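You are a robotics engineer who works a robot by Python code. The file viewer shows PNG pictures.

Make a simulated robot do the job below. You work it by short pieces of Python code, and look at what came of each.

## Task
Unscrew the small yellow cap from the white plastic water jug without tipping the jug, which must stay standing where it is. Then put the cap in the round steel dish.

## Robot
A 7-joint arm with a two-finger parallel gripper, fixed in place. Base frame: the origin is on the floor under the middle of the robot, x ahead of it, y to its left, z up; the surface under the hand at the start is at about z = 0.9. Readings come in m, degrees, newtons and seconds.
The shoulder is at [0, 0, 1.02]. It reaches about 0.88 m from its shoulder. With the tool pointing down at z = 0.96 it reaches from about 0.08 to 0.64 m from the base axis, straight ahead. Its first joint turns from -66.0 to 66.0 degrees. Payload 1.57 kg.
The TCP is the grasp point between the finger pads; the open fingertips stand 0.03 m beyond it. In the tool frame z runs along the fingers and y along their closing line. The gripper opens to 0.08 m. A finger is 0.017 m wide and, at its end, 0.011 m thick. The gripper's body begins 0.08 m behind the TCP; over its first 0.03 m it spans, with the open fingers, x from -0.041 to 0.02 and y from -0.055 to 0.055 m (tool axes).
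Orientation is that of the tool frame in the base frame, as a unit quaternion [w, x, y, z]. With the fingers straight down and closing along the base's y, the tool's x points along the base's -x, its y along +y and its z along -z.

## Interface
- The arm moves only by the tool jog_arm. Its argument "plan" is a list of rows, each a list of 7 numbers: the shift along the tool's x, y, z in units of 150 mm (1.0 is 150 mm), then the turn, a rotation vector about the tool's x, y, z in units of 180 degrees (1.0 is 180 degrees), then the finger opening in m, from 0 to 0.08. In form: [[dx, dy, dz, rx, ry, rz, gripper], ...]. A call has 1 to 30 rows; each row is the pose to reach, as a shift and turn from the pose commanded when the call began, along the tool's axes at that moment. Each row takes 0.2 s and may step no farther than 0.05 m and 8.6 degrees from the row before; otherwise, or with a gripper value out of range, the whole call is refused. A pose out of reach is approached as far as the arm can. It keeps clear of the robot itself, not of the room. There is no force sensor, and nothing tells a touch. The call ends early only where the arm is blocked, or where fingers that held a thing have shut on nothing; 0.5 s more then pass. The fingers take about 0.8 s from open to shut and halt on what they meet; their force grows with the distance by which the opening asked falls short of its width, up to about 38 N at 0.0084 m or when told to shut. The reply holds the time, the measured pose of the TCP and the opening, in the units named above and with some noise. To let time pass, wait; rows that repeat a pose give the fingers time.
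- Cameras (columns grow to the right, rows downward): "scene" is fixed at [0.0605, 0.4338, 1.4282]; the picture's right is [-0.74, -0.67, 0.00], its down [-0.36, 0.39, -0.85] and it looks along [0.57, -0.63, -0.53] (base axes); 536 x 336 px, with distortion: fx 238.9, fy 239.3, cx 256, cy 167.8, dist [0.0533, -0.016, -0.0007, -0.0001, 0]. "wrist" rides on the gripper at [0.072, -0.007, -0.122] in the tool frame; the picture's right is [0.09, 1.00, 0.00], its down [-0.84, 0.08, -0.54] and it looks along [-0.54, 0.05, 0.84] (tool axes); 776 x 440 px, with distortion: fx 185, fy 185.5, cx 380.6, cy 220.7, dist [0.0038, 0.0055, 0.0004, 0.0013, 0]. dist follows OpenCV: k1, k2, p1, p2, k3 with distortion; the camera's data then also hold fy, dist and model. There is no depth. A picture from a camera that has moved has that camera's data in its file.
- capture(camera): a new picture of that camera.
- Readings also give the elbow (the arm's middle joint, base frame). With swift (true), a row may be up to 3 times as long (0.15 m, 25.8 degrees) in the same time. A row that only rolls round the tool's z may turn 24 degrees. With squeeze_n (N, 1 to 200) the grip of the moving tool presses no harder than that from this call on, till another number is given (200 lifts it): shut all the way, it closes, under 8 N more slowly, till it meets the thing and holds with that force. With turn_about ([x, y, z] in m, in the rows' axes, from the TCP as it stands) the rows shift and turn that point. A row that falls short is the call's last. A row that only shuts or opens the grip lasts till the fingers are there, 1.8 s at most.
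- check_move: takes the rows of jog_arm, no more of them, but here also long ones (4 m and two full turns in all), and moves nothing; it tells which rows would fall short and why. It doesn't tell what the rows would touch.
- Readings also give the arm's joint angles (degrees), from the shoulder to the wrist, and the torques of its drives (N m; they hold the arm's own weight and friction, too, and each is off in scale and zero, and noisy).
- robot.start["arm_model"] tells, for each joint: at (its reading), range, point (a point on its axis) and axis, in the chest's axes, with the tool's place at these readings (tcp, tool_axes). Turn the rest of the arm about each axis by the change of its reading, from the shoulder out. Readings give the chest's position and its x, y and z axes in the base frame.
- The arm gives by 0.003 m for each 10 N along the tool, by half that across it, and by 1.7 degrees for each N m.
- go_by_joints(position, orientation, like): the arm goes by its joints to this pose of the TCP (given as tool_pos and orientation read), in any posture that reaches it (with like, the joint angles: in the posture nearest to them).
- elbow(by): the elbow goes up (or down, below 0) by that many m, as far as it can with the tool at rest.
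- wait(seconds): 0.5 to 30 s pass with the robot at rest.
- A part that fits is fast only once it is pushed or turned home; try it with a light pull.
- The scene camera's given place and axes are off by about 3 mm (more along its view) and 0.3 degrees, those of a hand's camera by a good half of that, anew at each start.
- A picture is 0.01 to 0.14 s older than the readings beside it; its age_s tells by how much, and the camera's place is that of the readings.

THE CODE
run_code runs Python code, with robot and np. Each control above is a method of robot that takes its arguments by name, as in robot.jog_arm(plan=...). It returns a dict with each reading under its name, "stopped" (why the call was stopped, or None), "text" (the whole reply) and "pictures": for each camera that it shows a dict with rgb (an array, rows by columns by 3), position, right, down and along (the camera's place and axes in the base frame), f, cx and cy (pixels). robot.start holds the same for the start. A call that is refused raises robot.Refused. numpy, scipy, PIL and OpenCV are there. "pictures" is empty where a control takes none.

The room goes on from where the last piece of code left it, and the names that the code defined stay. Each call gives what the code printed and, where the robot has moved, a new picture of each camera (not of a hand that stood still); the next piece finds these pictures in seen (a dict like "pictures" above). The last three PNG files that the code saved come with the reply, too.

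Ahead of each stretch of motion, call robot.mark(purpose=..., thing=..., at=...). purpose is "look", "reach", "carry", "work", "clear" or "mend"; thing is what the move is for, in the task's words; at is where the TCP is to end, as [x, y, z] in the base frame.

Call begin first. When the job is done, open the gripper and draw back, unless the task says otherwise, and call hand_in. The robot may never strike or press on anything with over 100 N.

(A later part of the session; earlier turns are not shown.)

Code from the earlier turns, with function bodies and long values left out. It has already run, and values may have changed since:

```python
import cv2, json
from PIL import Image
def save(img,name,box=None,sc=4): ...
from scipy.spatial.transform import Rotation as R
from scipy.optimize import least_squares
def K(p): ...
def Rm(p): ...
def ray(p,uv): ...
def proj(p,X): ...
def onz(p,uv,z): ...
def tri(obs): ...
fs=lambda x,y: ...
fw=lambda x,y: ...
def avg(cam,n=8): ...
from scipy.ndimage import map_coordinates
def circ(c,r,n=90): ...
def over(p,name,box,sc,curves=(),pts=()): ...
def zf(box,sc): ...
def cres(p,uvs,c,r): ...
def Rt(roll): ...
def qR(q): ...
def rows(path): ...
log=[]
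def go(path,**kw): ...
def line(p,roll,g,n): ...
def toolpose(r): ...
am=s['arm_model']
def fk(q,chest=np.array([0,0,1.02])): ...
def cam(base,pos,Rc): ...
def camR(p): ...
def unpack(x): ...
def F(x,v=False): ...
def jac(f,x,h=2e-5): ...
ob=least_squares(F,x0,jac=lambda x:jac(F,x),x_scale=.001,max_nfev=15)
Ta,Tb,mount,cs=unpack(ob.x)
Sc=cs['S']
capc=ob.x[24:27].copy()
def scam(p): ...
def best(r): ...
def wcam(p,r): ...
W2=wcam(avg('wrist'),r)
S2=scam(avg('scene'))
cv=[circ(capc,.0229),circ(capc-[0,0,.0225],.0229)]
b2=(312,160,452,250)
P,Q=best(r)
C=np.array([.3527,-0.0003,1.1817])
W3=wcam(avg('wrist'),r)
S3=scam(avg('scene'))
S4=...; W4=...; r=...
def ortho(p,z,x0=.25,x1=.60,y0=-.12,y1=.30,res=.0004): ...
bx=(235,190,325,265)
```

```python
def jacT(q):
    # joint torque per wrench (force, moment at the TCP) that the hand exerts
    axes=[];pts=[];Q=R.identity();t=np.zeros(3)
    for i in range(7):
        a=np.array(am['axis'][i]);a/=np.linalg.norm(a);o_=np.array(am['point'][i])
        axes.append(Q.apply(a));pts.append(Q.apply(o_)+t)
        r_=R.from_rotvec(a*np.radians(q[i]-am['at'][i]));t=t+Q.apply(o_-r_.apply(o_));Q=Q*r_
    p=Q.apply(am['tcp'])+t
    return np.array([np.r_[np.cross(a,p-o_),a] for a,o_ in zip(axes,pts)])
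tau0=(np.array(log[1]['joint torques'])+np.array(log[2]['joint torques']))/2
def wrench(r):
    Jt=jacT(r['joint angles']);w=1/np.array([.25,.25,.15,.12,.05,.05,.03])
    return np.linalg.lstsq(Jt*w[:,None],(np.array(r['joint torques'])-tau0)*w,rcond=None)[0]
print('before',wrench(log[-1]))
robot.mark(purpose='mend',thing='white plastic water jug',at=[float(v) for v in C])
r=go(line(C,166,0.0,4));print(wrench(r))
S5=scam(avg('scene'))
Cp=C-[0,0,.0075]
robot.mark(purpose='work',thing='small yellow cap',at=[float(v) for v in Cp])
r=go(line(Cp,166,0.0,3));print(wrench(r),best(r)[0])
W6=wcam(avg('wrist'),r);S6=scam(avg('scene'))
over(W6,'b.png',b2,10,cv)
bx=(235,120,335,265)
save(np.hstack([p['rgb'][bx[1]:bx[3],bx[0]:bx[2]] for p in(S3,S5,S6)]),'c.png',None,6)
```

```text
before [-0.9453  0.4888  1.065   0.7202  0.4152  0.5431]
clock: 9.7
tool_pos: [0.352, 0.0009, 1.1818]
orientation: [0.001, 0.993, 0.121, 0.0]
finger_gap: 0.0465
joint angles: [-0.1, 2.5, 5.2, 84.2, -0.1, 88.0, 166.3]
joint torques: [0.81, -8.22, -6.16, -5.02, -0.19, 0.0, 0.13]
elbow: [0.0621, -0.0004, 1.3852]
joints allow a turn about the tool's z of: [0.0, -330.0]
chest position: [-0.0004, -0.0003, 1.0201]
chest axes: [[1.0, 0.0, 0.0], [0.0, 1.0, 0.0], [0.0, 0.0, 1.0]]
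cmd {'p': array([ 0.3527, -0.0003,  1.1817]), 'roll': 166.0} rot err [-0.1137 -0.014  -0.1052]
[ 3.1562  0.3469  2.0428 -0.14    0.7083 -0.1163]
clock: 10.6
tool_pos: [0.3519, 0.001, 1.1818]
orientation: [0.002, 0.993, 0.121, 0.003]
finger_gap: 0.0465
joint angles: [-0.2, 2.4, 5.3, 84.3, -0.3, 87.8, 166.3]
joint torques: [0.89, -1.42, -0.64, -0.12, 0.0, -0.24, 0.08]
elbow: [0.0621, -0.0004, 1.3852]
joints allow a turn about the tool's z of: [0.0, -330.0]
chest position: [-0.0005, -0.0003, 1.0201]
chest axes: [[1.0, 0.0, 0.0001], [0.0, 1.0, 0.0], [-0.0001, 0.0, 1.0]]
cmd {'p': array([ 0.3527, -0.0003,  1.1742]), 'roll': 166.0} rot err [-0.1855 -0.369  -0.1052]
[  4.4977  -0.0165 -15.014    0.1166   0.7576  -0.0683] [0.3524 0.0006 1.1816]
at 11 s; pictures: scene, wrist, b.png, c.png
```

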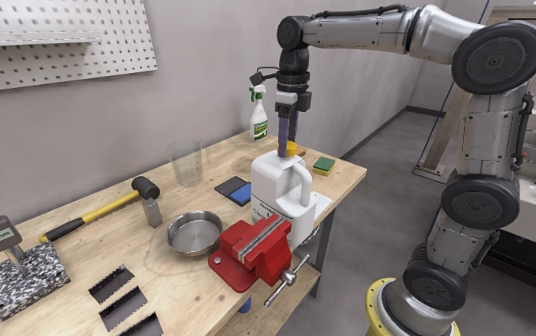

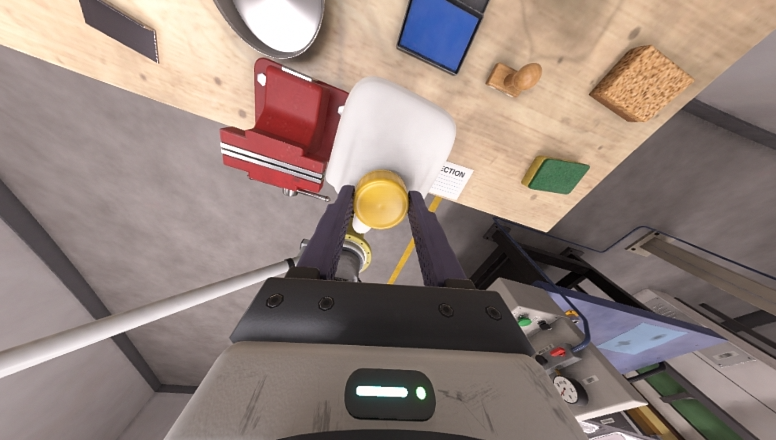

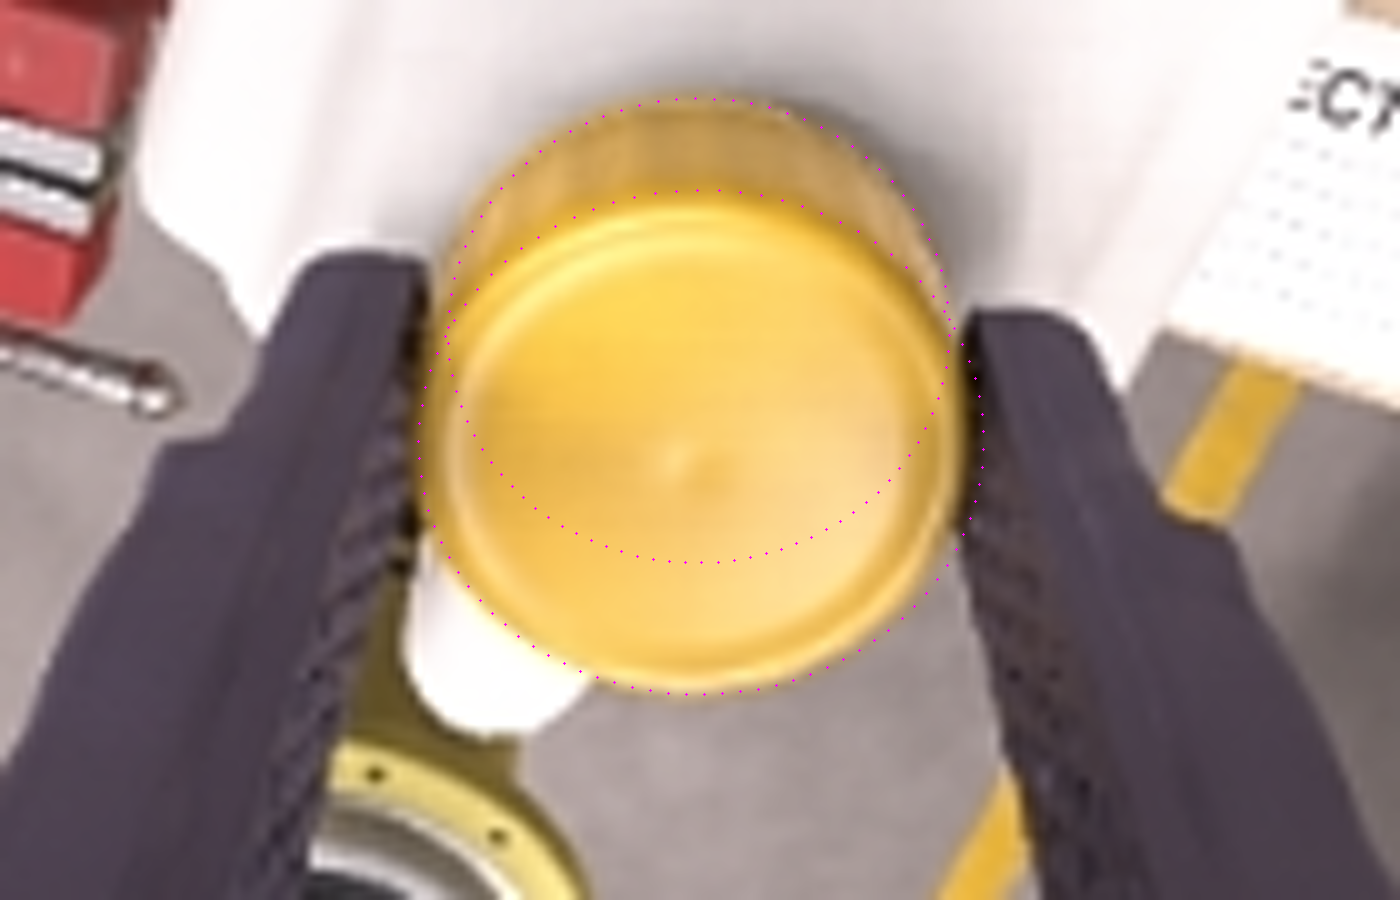

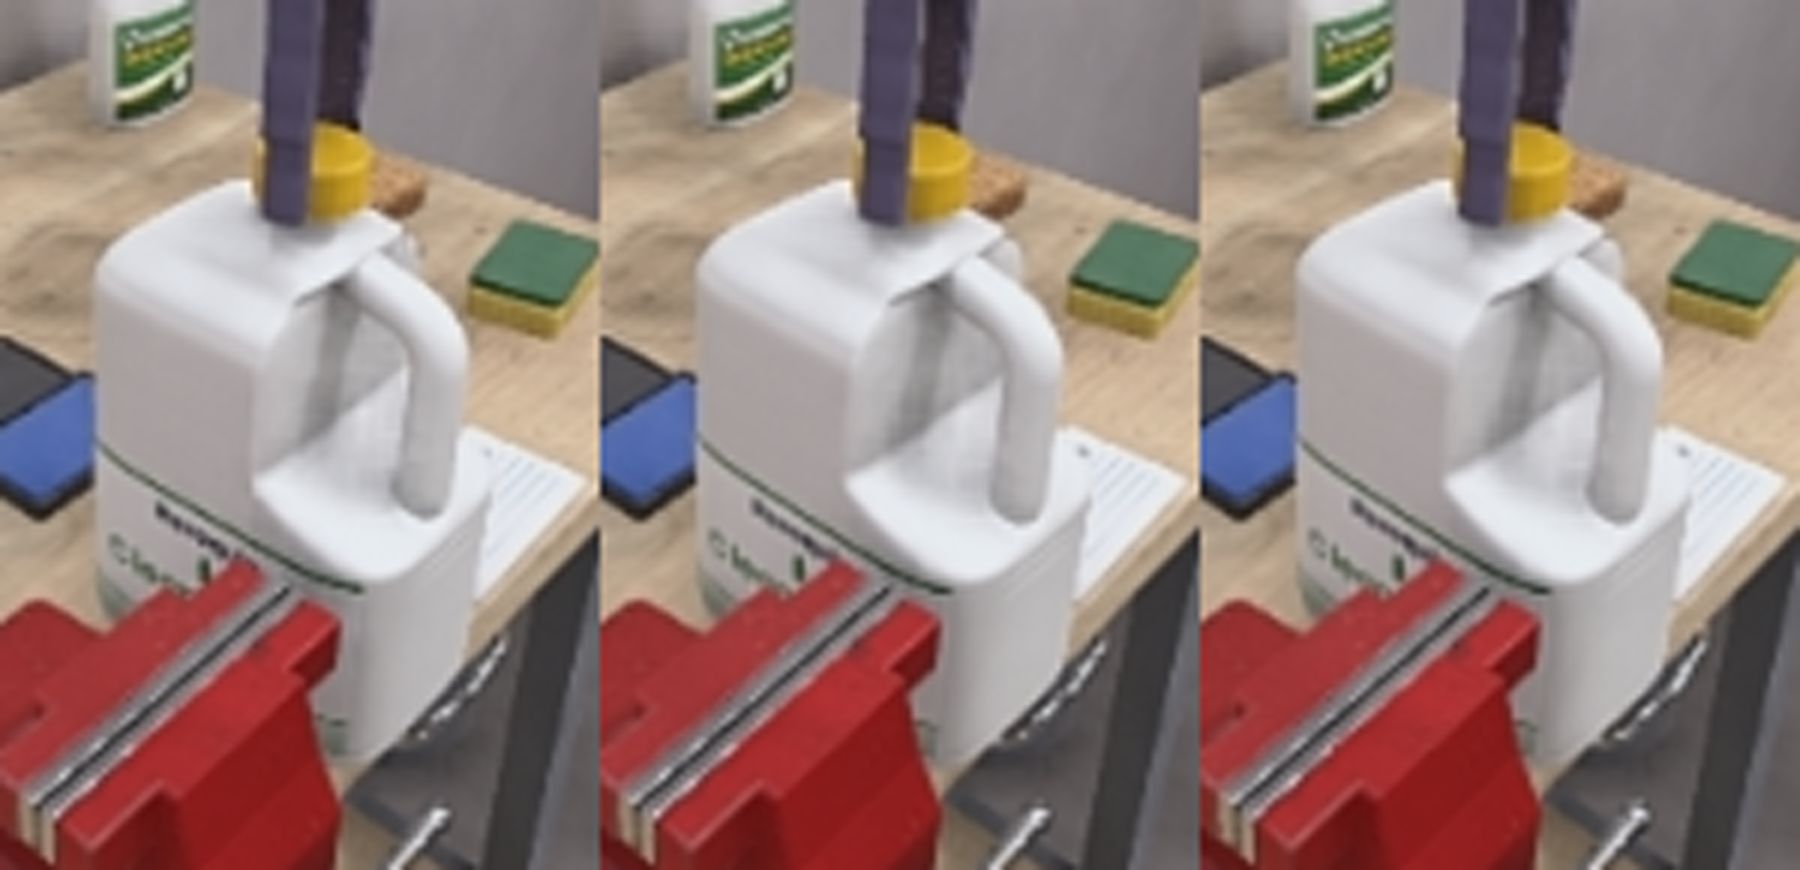

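```python
Cp=C-[0,0,.0105]
r=go([(Cp,166,0.),(Cp,163,0.),(Cp,160,0.),(Cp,157,0.),(Cp,154,0.)]);print(wrench(r),best(r)[0])
W7=wcam(avg('wrist'),r);S7=scam(avg('scene'))
over(W7,'b.png',b2,10,cv)
save(np.hstack([p['rgb'][bx[1]:bx[3],bx[0]:bx[2]] for p in(S3,S6,S7)]),'c.png',None,6)
```

```text
clock: 11.9
tool_pos: [0.3529, -0.0007, 1.1824]
orientation: [0.002, 0.976, 0.216, 0.005]
finger_gap: 0.0465
joint angles: [0.1, 2.3, 5.4, 84.3, -0.1, 87.5, 155.1]
joint torques: [0.69, 1.91, 0.85, 0.76, 0.01, -0.15, -0.64]
elbow: [0.0621, -0.0004, 1.3852]
joints allow a turn about the tool's z of: [10.0, -320.0]
chest position: [-0.0006, -0.0003, 1.0201]
chest axes: [[1.0, 0.0, 0.0002], [0.0, 1.0, 0.0], [-0.0002, 0.0, 1.0]]
cmd {'p': array([ 0.3527, -0.0003,  1.1712]), 'roll': 154.0} rot err [-0.0945 -0.6101 -1.0418]
[  9.9975  -1.5271 -16.9105   0.4954   2.0462   0.6562] [ 0.3533 -0.0008  1.1819]
at 12 s; pictures: scene, wrist, b.png, c.png
```

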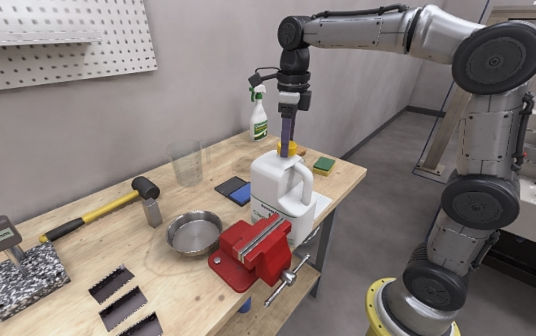

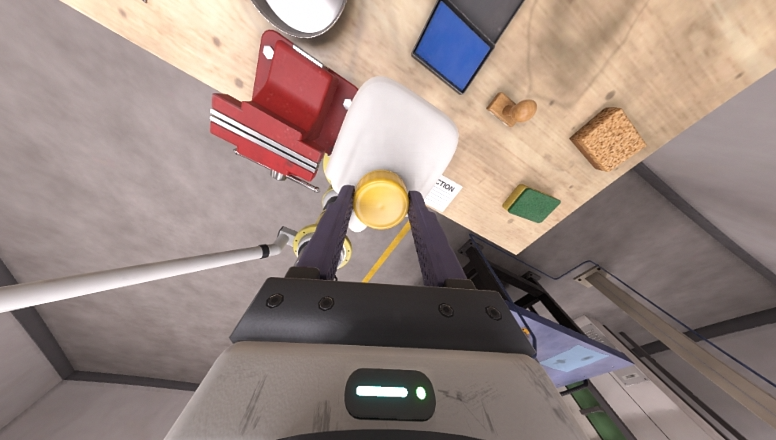

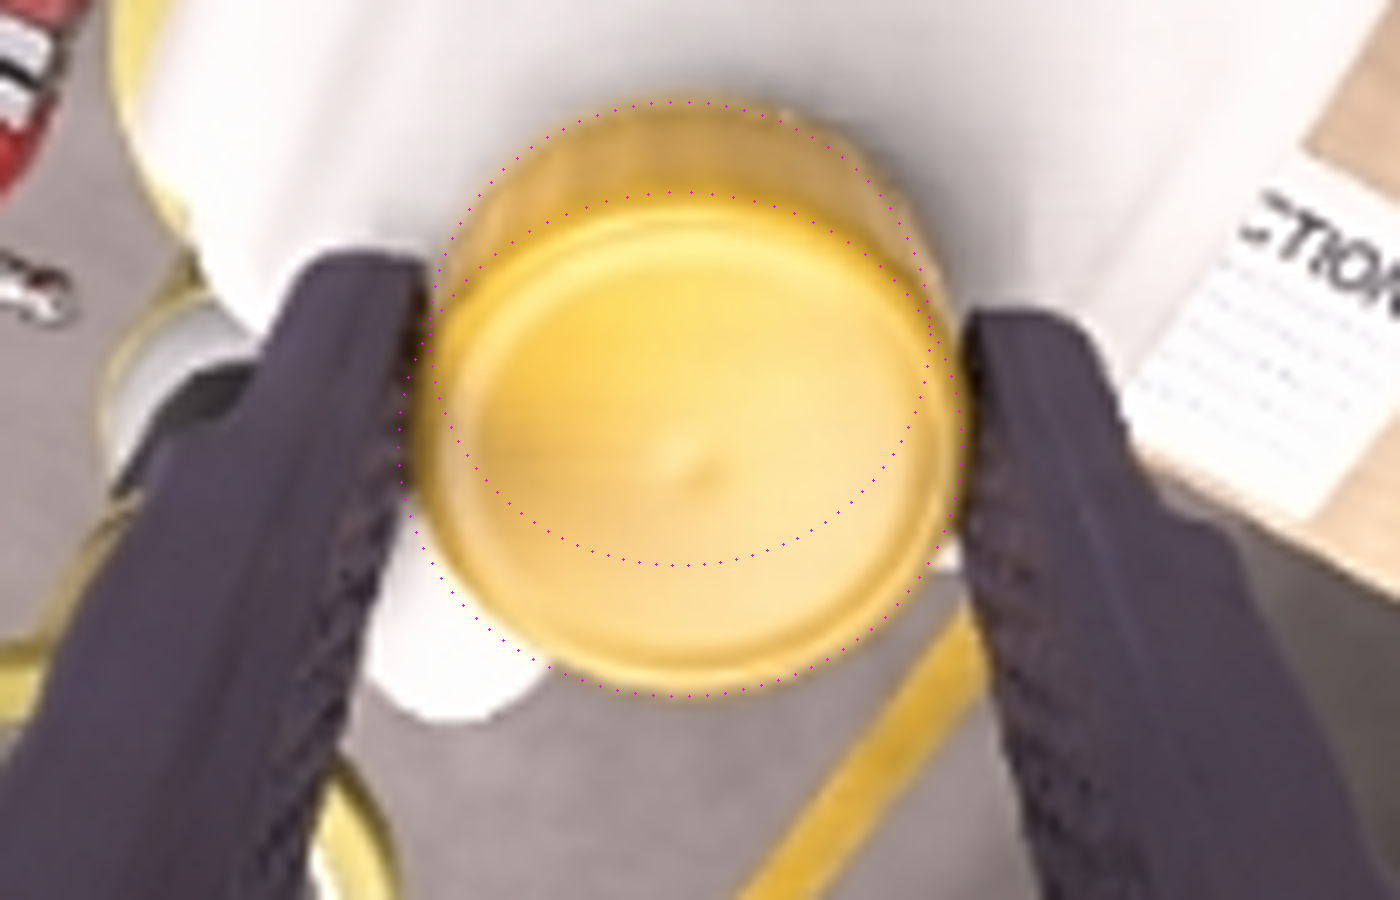

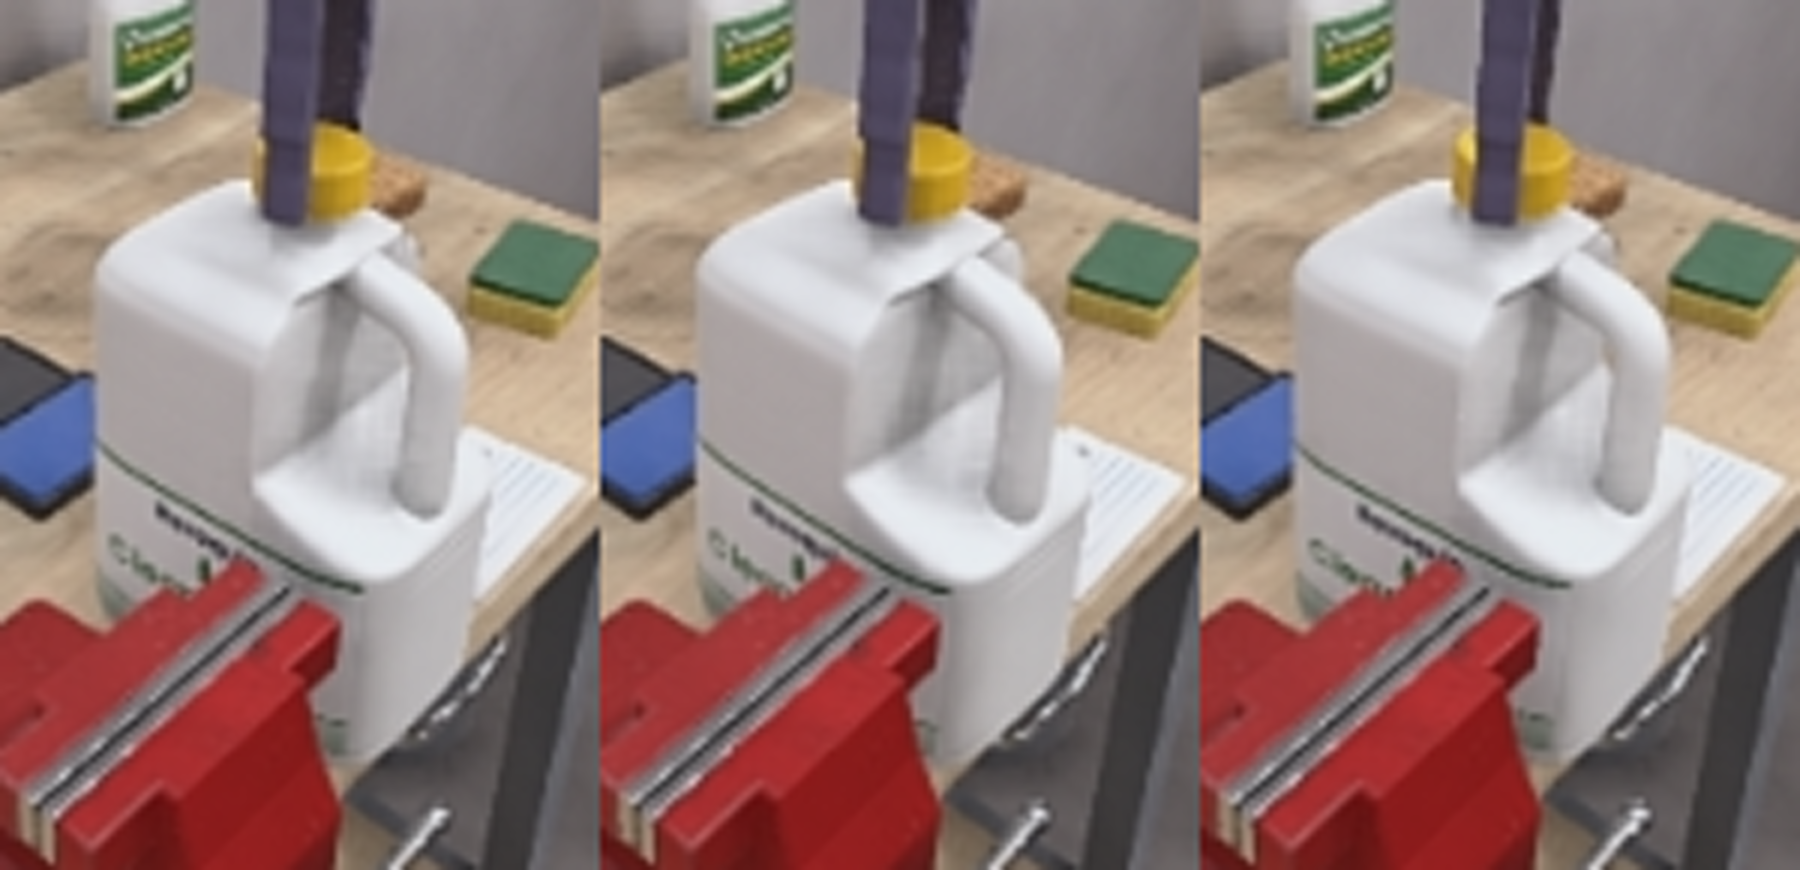

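```python
Cp=C-[0,0,.0135]
r=go([(Cp,153,0.),(Cp,150,0.),(Cp,146,0.),(Cp,142,0.),(Cp,138,0.)]);print(wrench(r),best(r)[0])
W8=wcam(avg('wrist'),r);S8=scam(avg('scene'))
over(W8,'b.png',b2,10,cv)
save(np.hstack([p['rgb'][bx[1]:bx[3],bx[0]:bx[2]] for p in(S3,S7,S8)]),'c.png',None,6)
```

```text
clock: 13.3
tool_pos: [0.3527, -0.0006, 1.1826]
orientation: [0.001, 0.935, 0.356, 0.006]
finger_gap: 0.0465
joint angles: [0.2, 2.2, 5.5, 84.3, 0.0, 87.4, 138.2]
joint torques: [0.35, 3.9, 2.96, 2.87, 0.24, -0.03, -0.27]
elbow: [0.0601, 0.001, 1.3859]
joints allow a turn about the tool's z of: [30.0, -310.0]
chest position: [-0.0006, -0.0003, 1.0201]
chest axes: [[1.0, 0.0, 0.0002], [0.0, 1.0, 0.0], [-0.0002, 0.0, 1.0]]
cmd {'p': array([ 0.3527, -0.0003,  1.1682]), 'roll': 138.0} rot err [ 0.1393 -0.6826 -0.3115]
[  8.4019   0.4729 -23.771    0.2777   1.7905   0.2882] [ 0.3532 -0.0009  1.182 ]
at 13 s; pictures: scene, wrist, b.png, c.png
```

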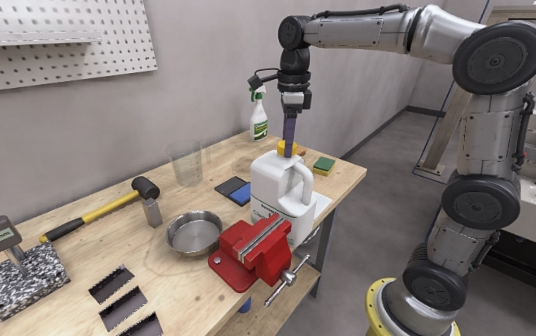

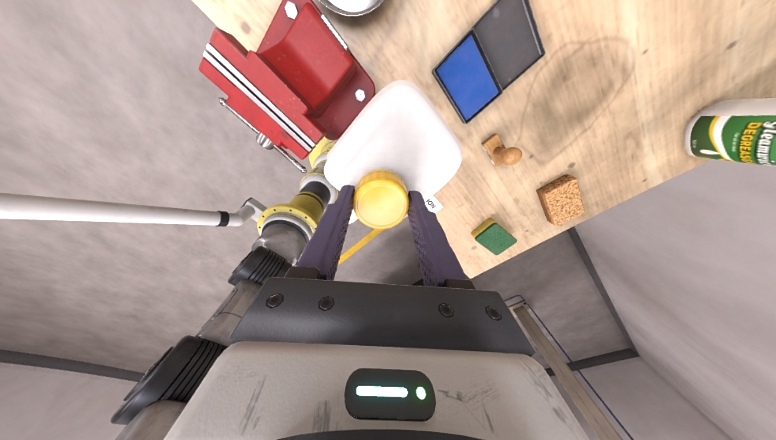

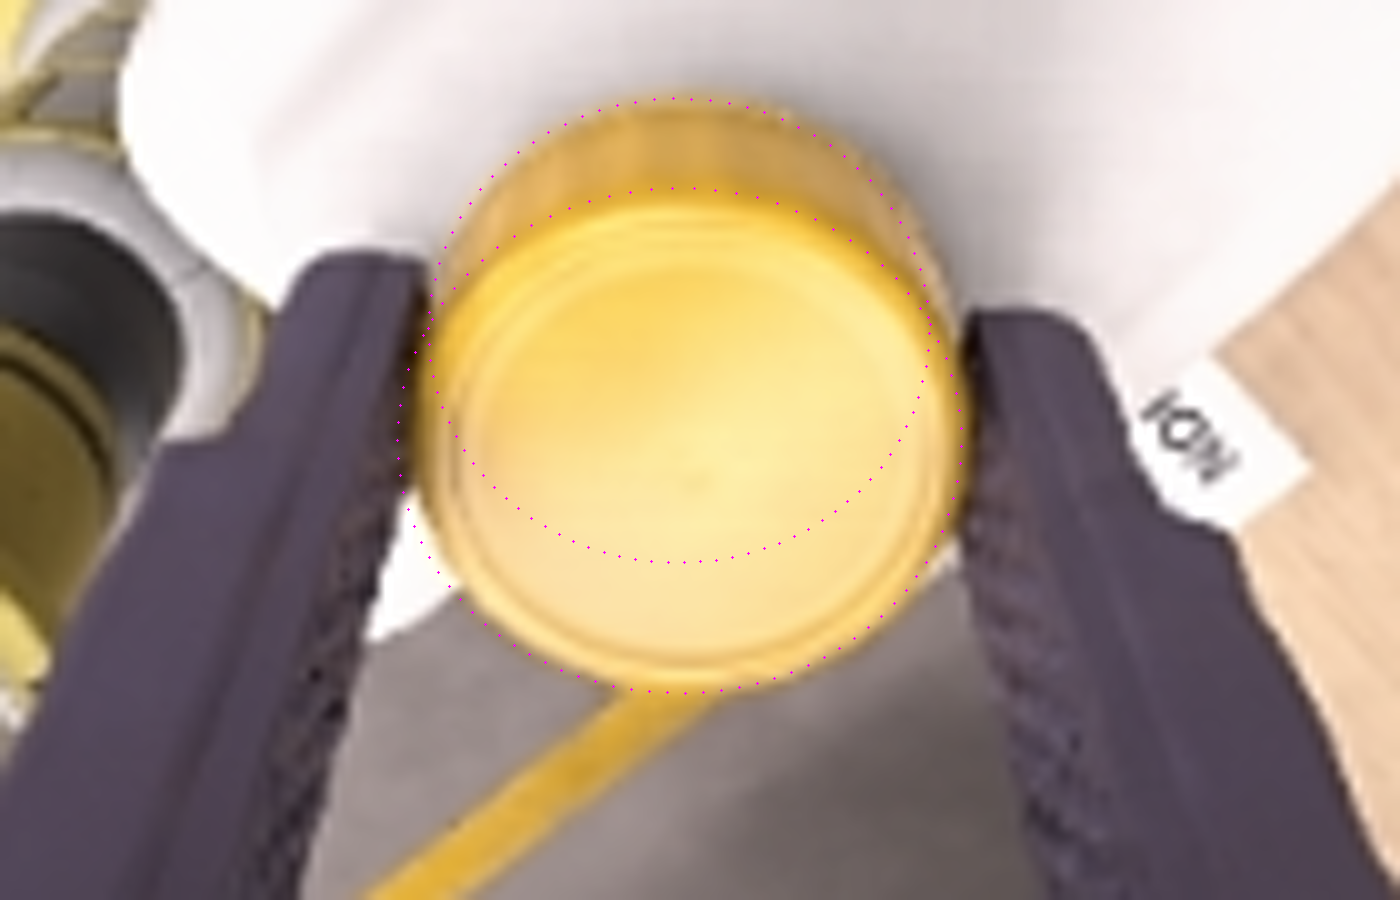

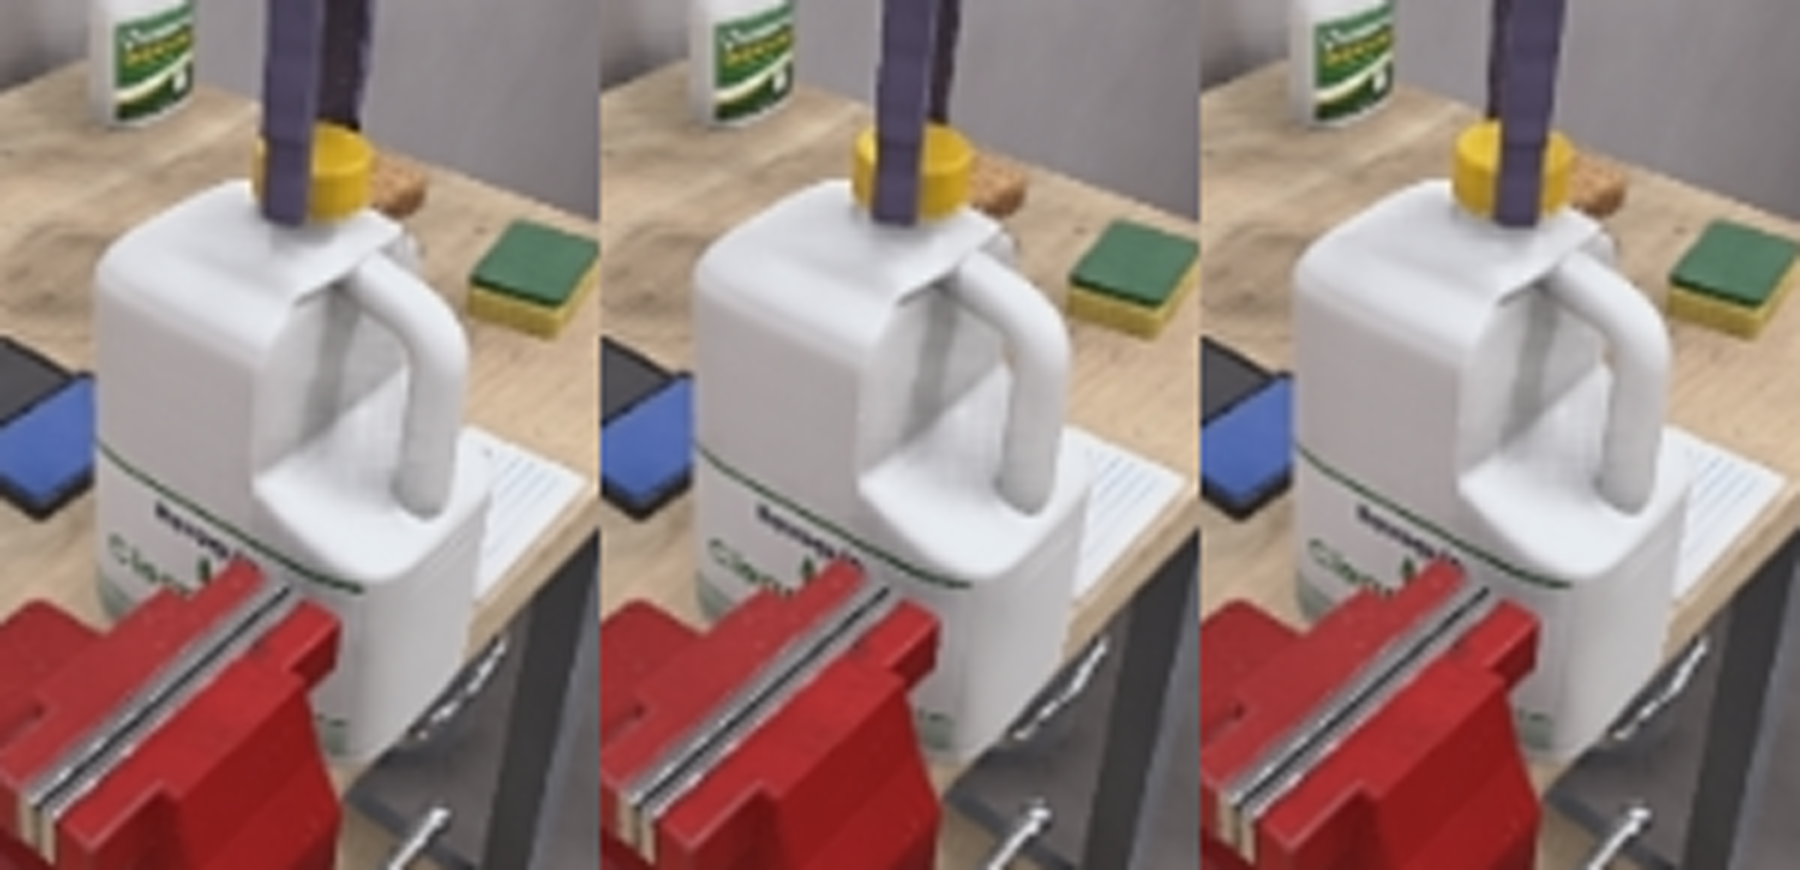

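```python
path=[]
for i in range(1,18):
    ro=138-8*i
    dz=np.interp(ro,[2,80,125,138],[-.003,-.0045,-.0125,-.0135])
    path.append((C+[0,0,dz],ro,0.))
r=go(path);print(wrench(r),best(r)[0])
W9=wcam(avg('wrist'),r);S9=scam(avg('scene'))
over(W9,'b.png',b2,10,cv)
save(np.hstack([p['rgb'][bx[1]:bx[3],bx[0]:bx[2]] for p in(S3,S8,S9)]),'c.png',None,6)
```

```text
clock: 17.0
tool_pos: [0.3532, 0.0001, 1.1835]
orientation: [0.0, 0.023, 1.0, 0.003]
finger_gap: 0.0465
joint angles: [0.2, 2.3, 6.1, 83.0, 0.3, 88.5, 2.4]
joint torques: [0.19, -4.31, -2.86, -1.8, 0.0, 0.29, -0.15]
elbow: [0.0618, -0.0003, 1.3821]
joints allow a turn about the tool's z of: [170.0, -170.0]
chest position: [-0.0004, -0.0003, 1.0201]
chest axes: [[1.0, 0.0, 0.0], [0.0, 1.0, 0.0], [0.0, 0.0, 1.0]]
cmd {'p': array([ 0.3527, -0.0003,  1.1787]), 'roll': 2.0} rot err [ 0.3436 -0.006  -0.6351]
[ 2.6922  1.2862 -7.6719 -0.1403  0.8941  0.1693] [0.3537 0.     1.1836]
at 17 s; pictures: scene, wrist, b.png, c.png
```

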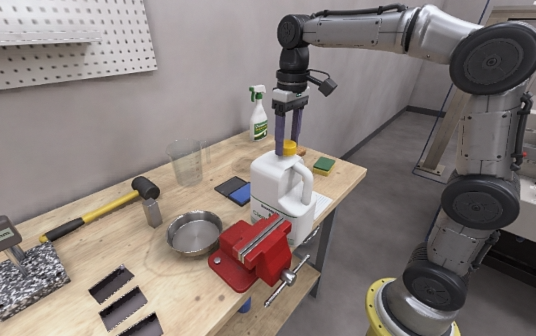

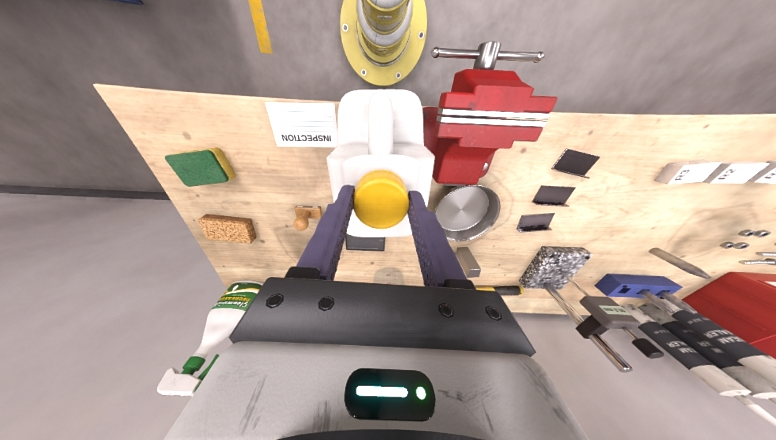

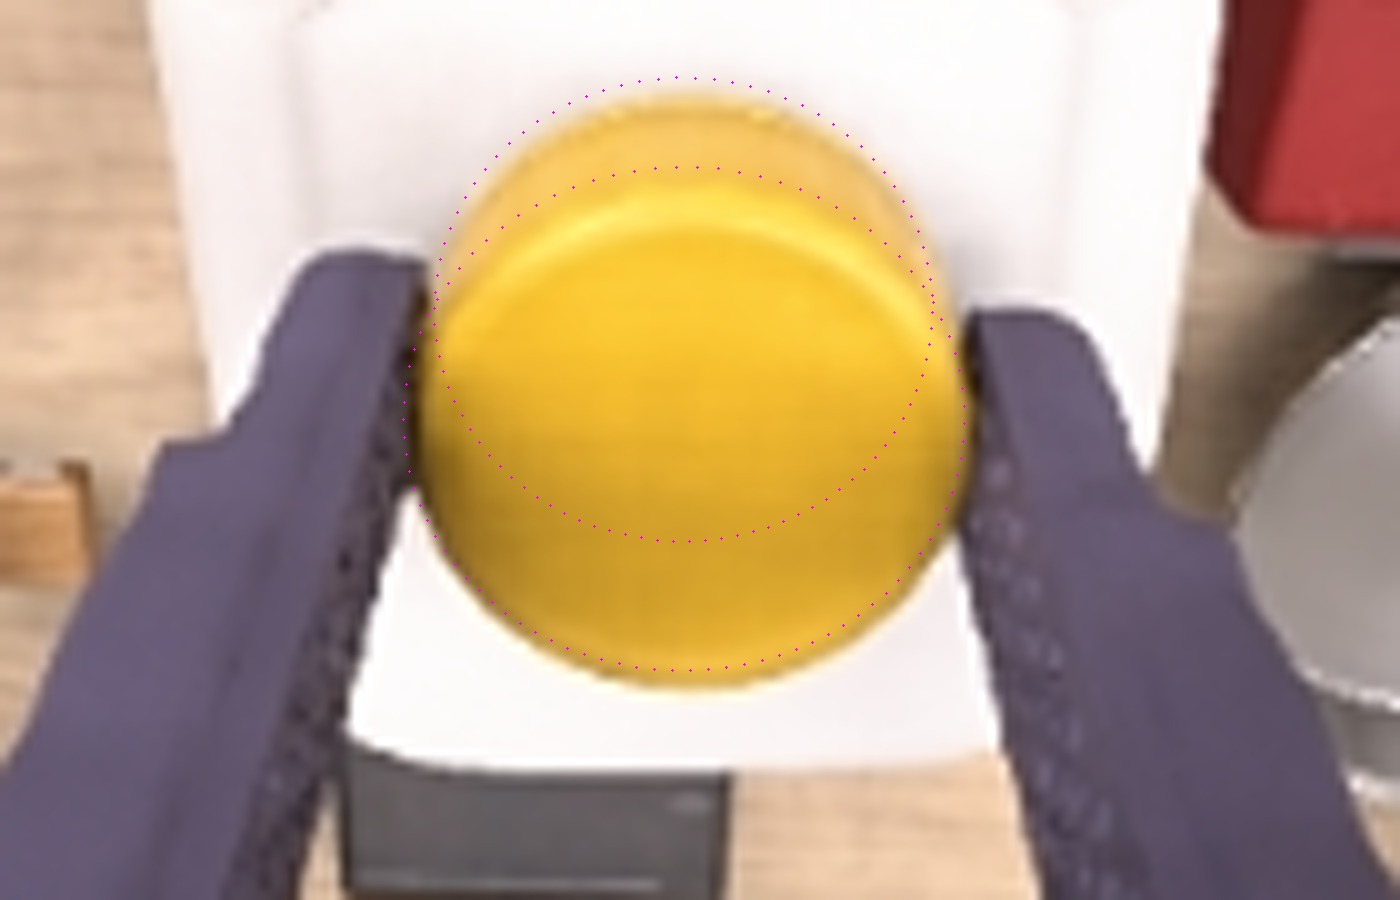

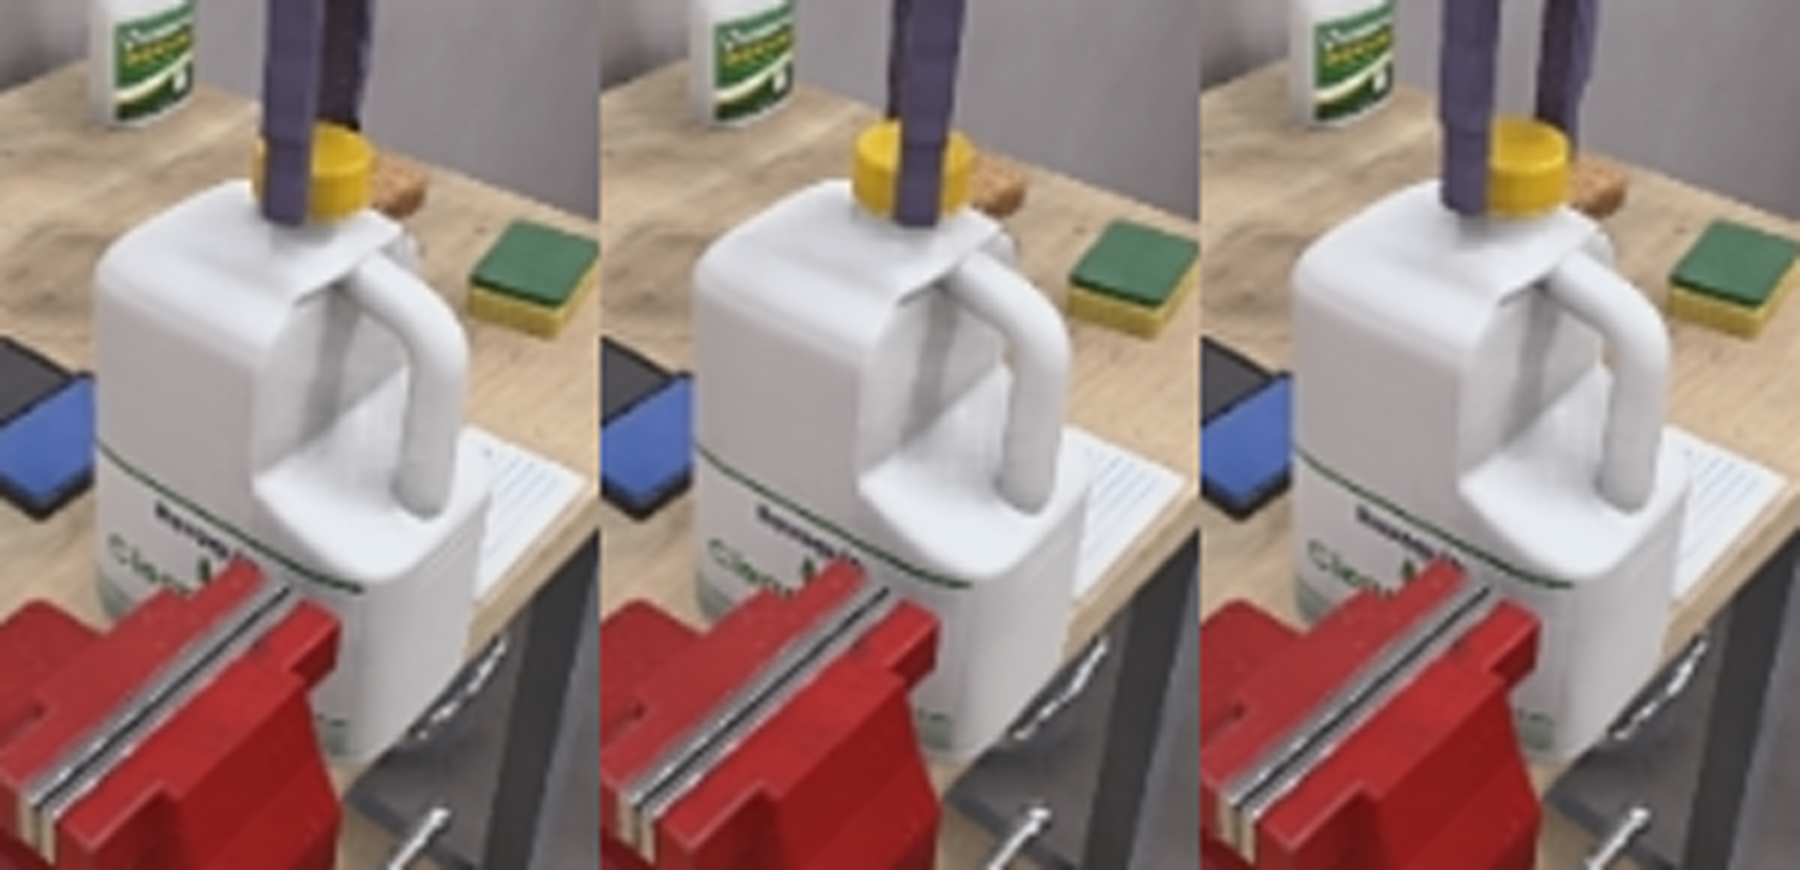

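```python
r=go(line(C+[0,0,-.0005],-168,0.,20));print(wrench(r),best(r)[0])
W10=wcam(avg('wrist'),r);S10=scam(avg('scene'))
over(W10,'b.png',b2,10,cv)
save(np.hstack([p['rgb'][bx[1]:bx[3],bx[0]:bx[2]] for p in(S3,S9,S10)]),'c.png',None,6)
```

```text
clock: 21.3
tool_pos: [0.353, -0.0004, 1.1854]
orientation: [0.002, 0.994, -0.106, 0.0]
finger_gap: 0.0465
joint angles: [-0.1, 1.9, 7.0, 82.2, -0.2, 88.9, -167.6]
joint torques: [1.25, -5.33, -3.23, -2.06, -0.03, -0.11, -0.05]
elbow: [0.0618, -0.0003, 1.3821]
joints allow a turn about the tool's z of: [340.0, 0.0]
chest position: [-0.0005, -0.0003, 1.0201]
chest axes: [[1.0, 0.0, 0.0001], [0.0, 1.0, 0.0], [-0.0001, 0.0, 1.0]]
cmd {'p': array([ 0.3527, -0.0003,  1.1812]), 'roll': -168.0} rot err [-0.228  0.024 -0.174]
[ 0.7958 -1.4122 -8.4538  0.408   0.0787  0.0648] [ 0.3535 -0.0002  1.1851]
at 21 s; pictures: scene, wrist, b.png, c.png
```

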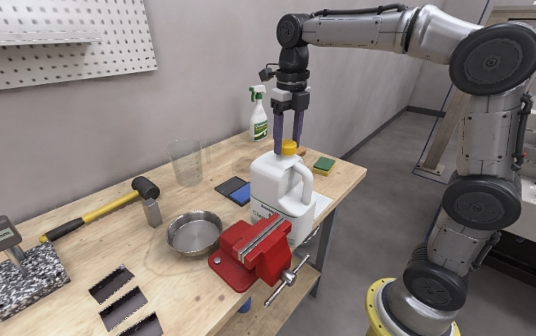

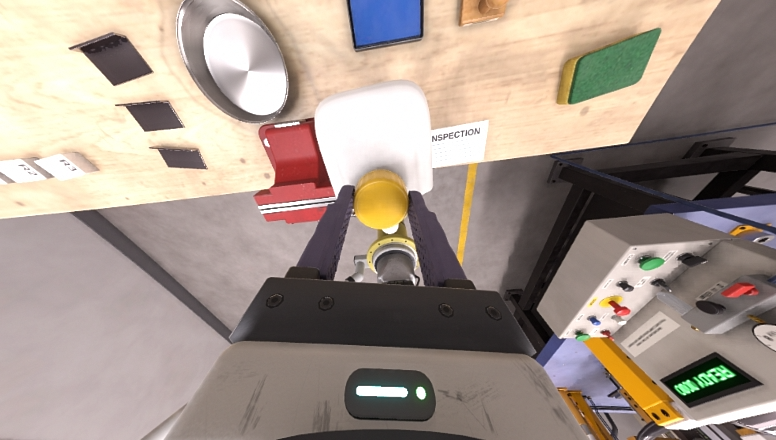

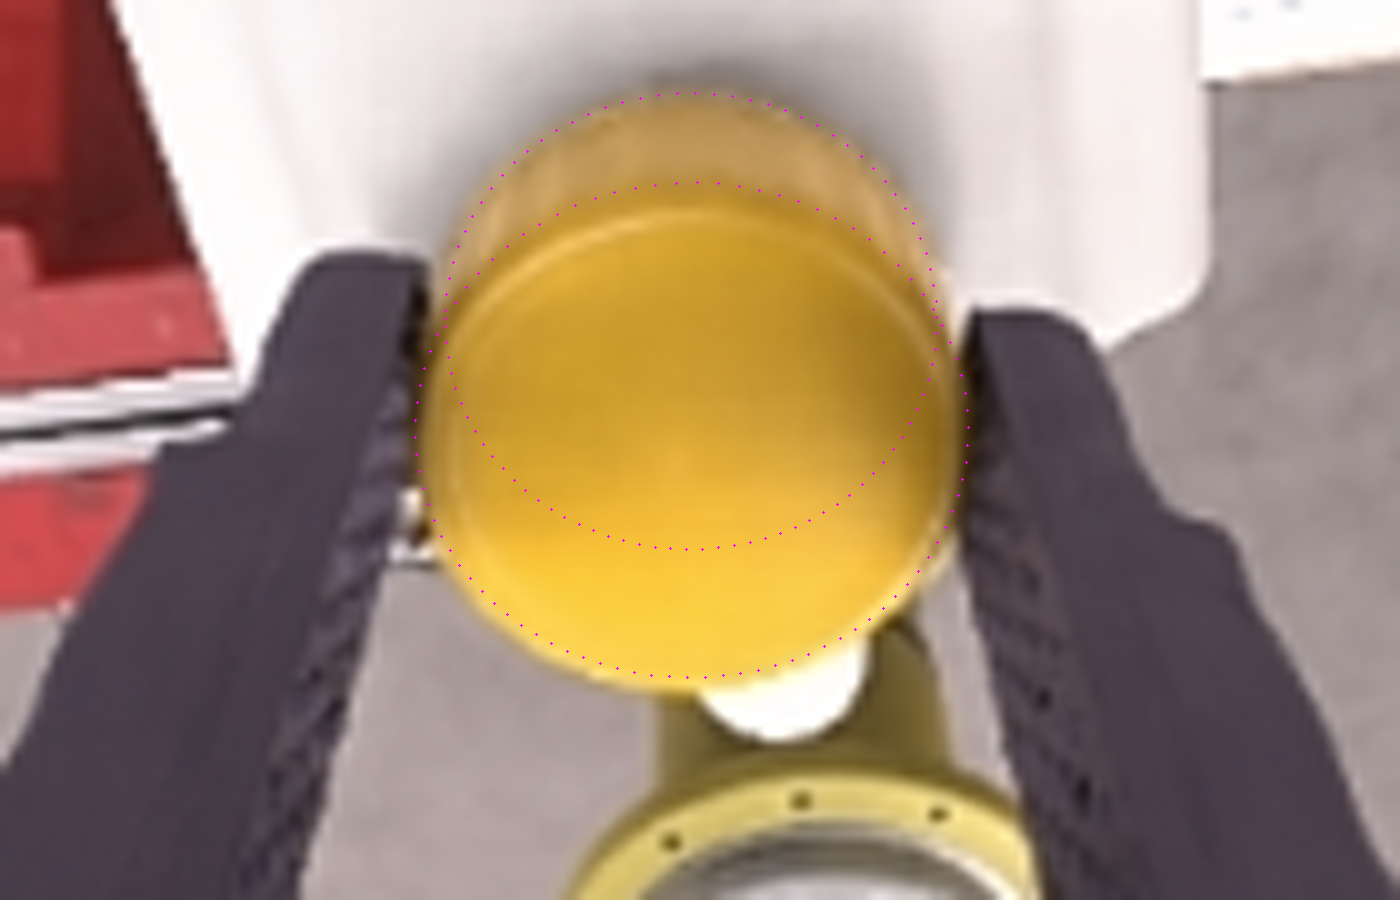

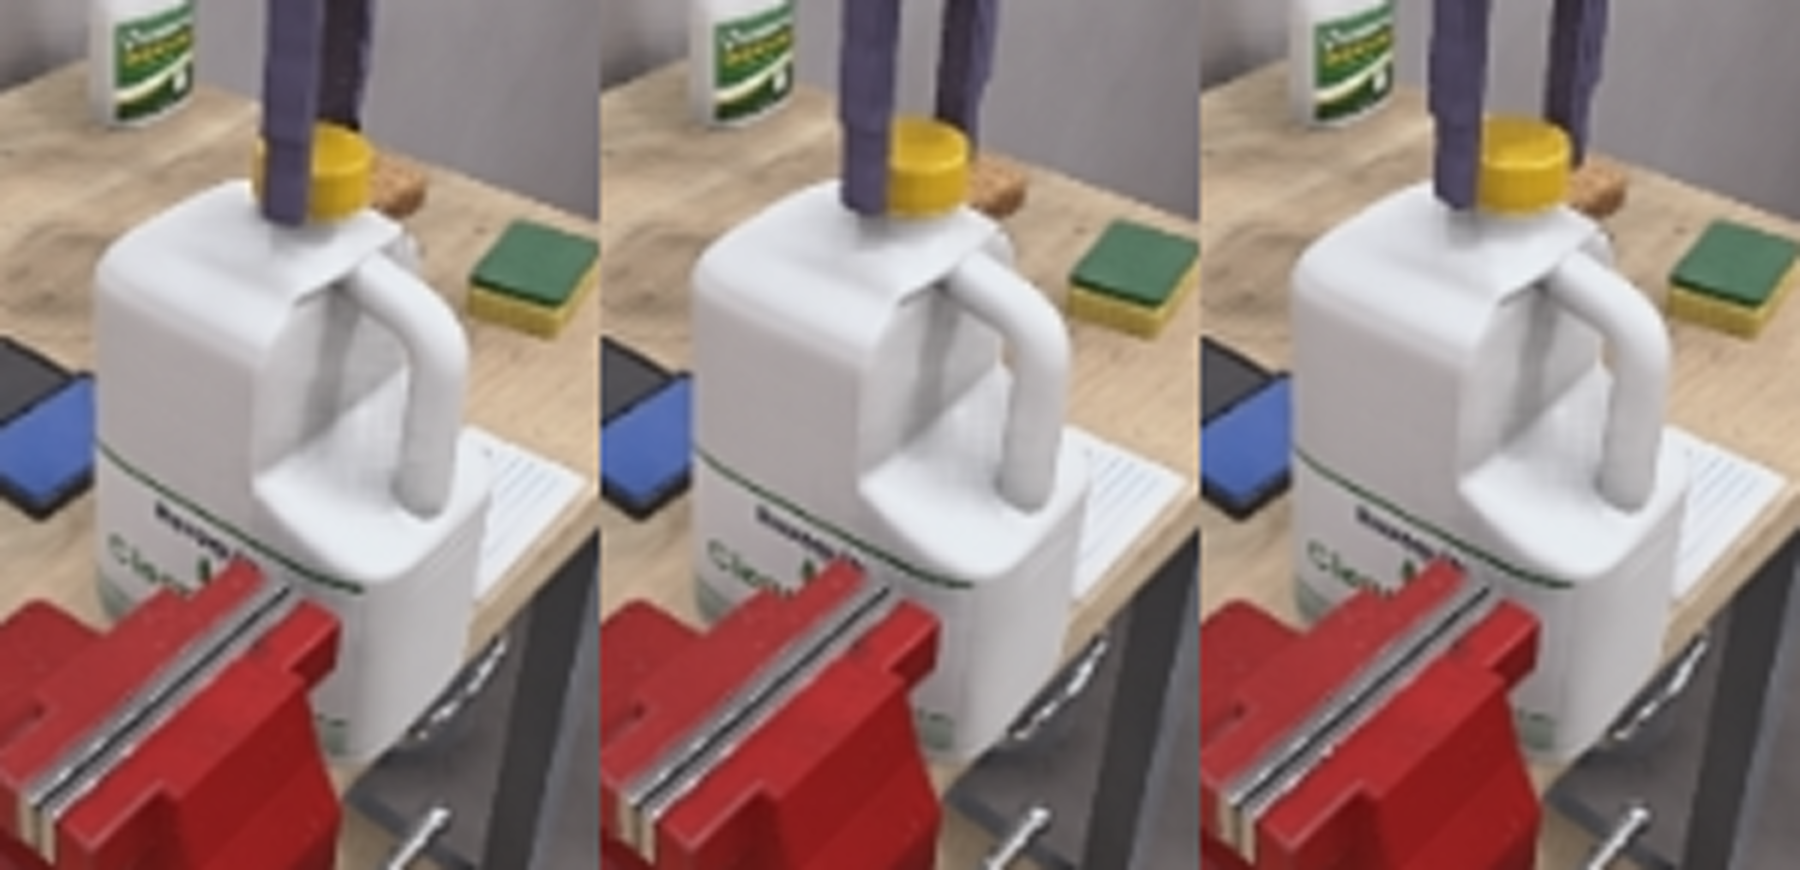

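```python
def jugshift(A,B,box=(250,168,318,212)):
    a=cv2.cvtColor(A['rgb'],cv2.COLOR_RGB2GRAY).astype(np.float32);b=cv2.cvtColor(B['rgb'],cv2.COLOR_RGB2GRAY).astype(np.float32)
    m=np.zeros(a.shape,np.uint8)
    cv2.fillPoly(m,[np.array([(254,168),(298,168),(300,190),(312,200),(310,222),(296,222),(280,211),(268,212),(254,214)])],1)
    ys,xs=np.nonzero(m)
    f=lambda x:map_coordinates(b,[ys+x[1],xs+x[0]],order=3)*x[2]+x[3]-a[ys,xs]
    return least_squares(f,[0,0,1,0],jac=lambda x:jac(f,x,1e-2)).x
r=go(line([C[0],C[1],1.1888],-168,0.,3));print(wrench(r),best(r)[0])
W11=wcam(avg('wrist'),r);S11=scam(avg('scene'))
print('jug shift px',jugshift(S10,S11),'control',jugshift(S9,S10))
save(np.hstack([p['rgb'][bx[1]:bx[3],bx[0]:bx[2]] for p in(S10,S11)]),'c.png',None,7)
```

```text
clock: 22.1
tool_pos: [0.3532, 0.0002, 1.1891]
orientation: [0.0, 0.994, -0.105, -0.001]
finger_gap: 0.0465
joint angles: [0.1, 1.9, 6.8, 81.8, 0.1, 89.6, -168.0]
joint torques: [0.65, -8.52, -6.14, -4.62, -0.16, 0.21, 0.06]
elbow: [0.0618, -0.0003, 1.3821]
joints allow a turn about the tool's z of: [340.0, 0.0]
chest position: [-0.0004, -0.0003, 1.0201]
chest axes: [[1.0, 0.0, 0.0], [0.0, 1.0, 0.0], [0.0, 0.0, 1.0]]
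cmd {'p': array([ 0.3527, -0.0003,  1.1888]), 'roll': -168.0} rot err [ 0.012  0.114 -0.06 ]
[ 1.0541  0.5919  1.3195 -0.1615  0.4533 -0.0439] [0.3529 0.     1.1886]
jug shift px [0.0405 0.016  0.9984 0.0381] control [0.0029 0.0152 0.9889 2.3222]
at 22 s; pictures: scene, wrist, c.png
```

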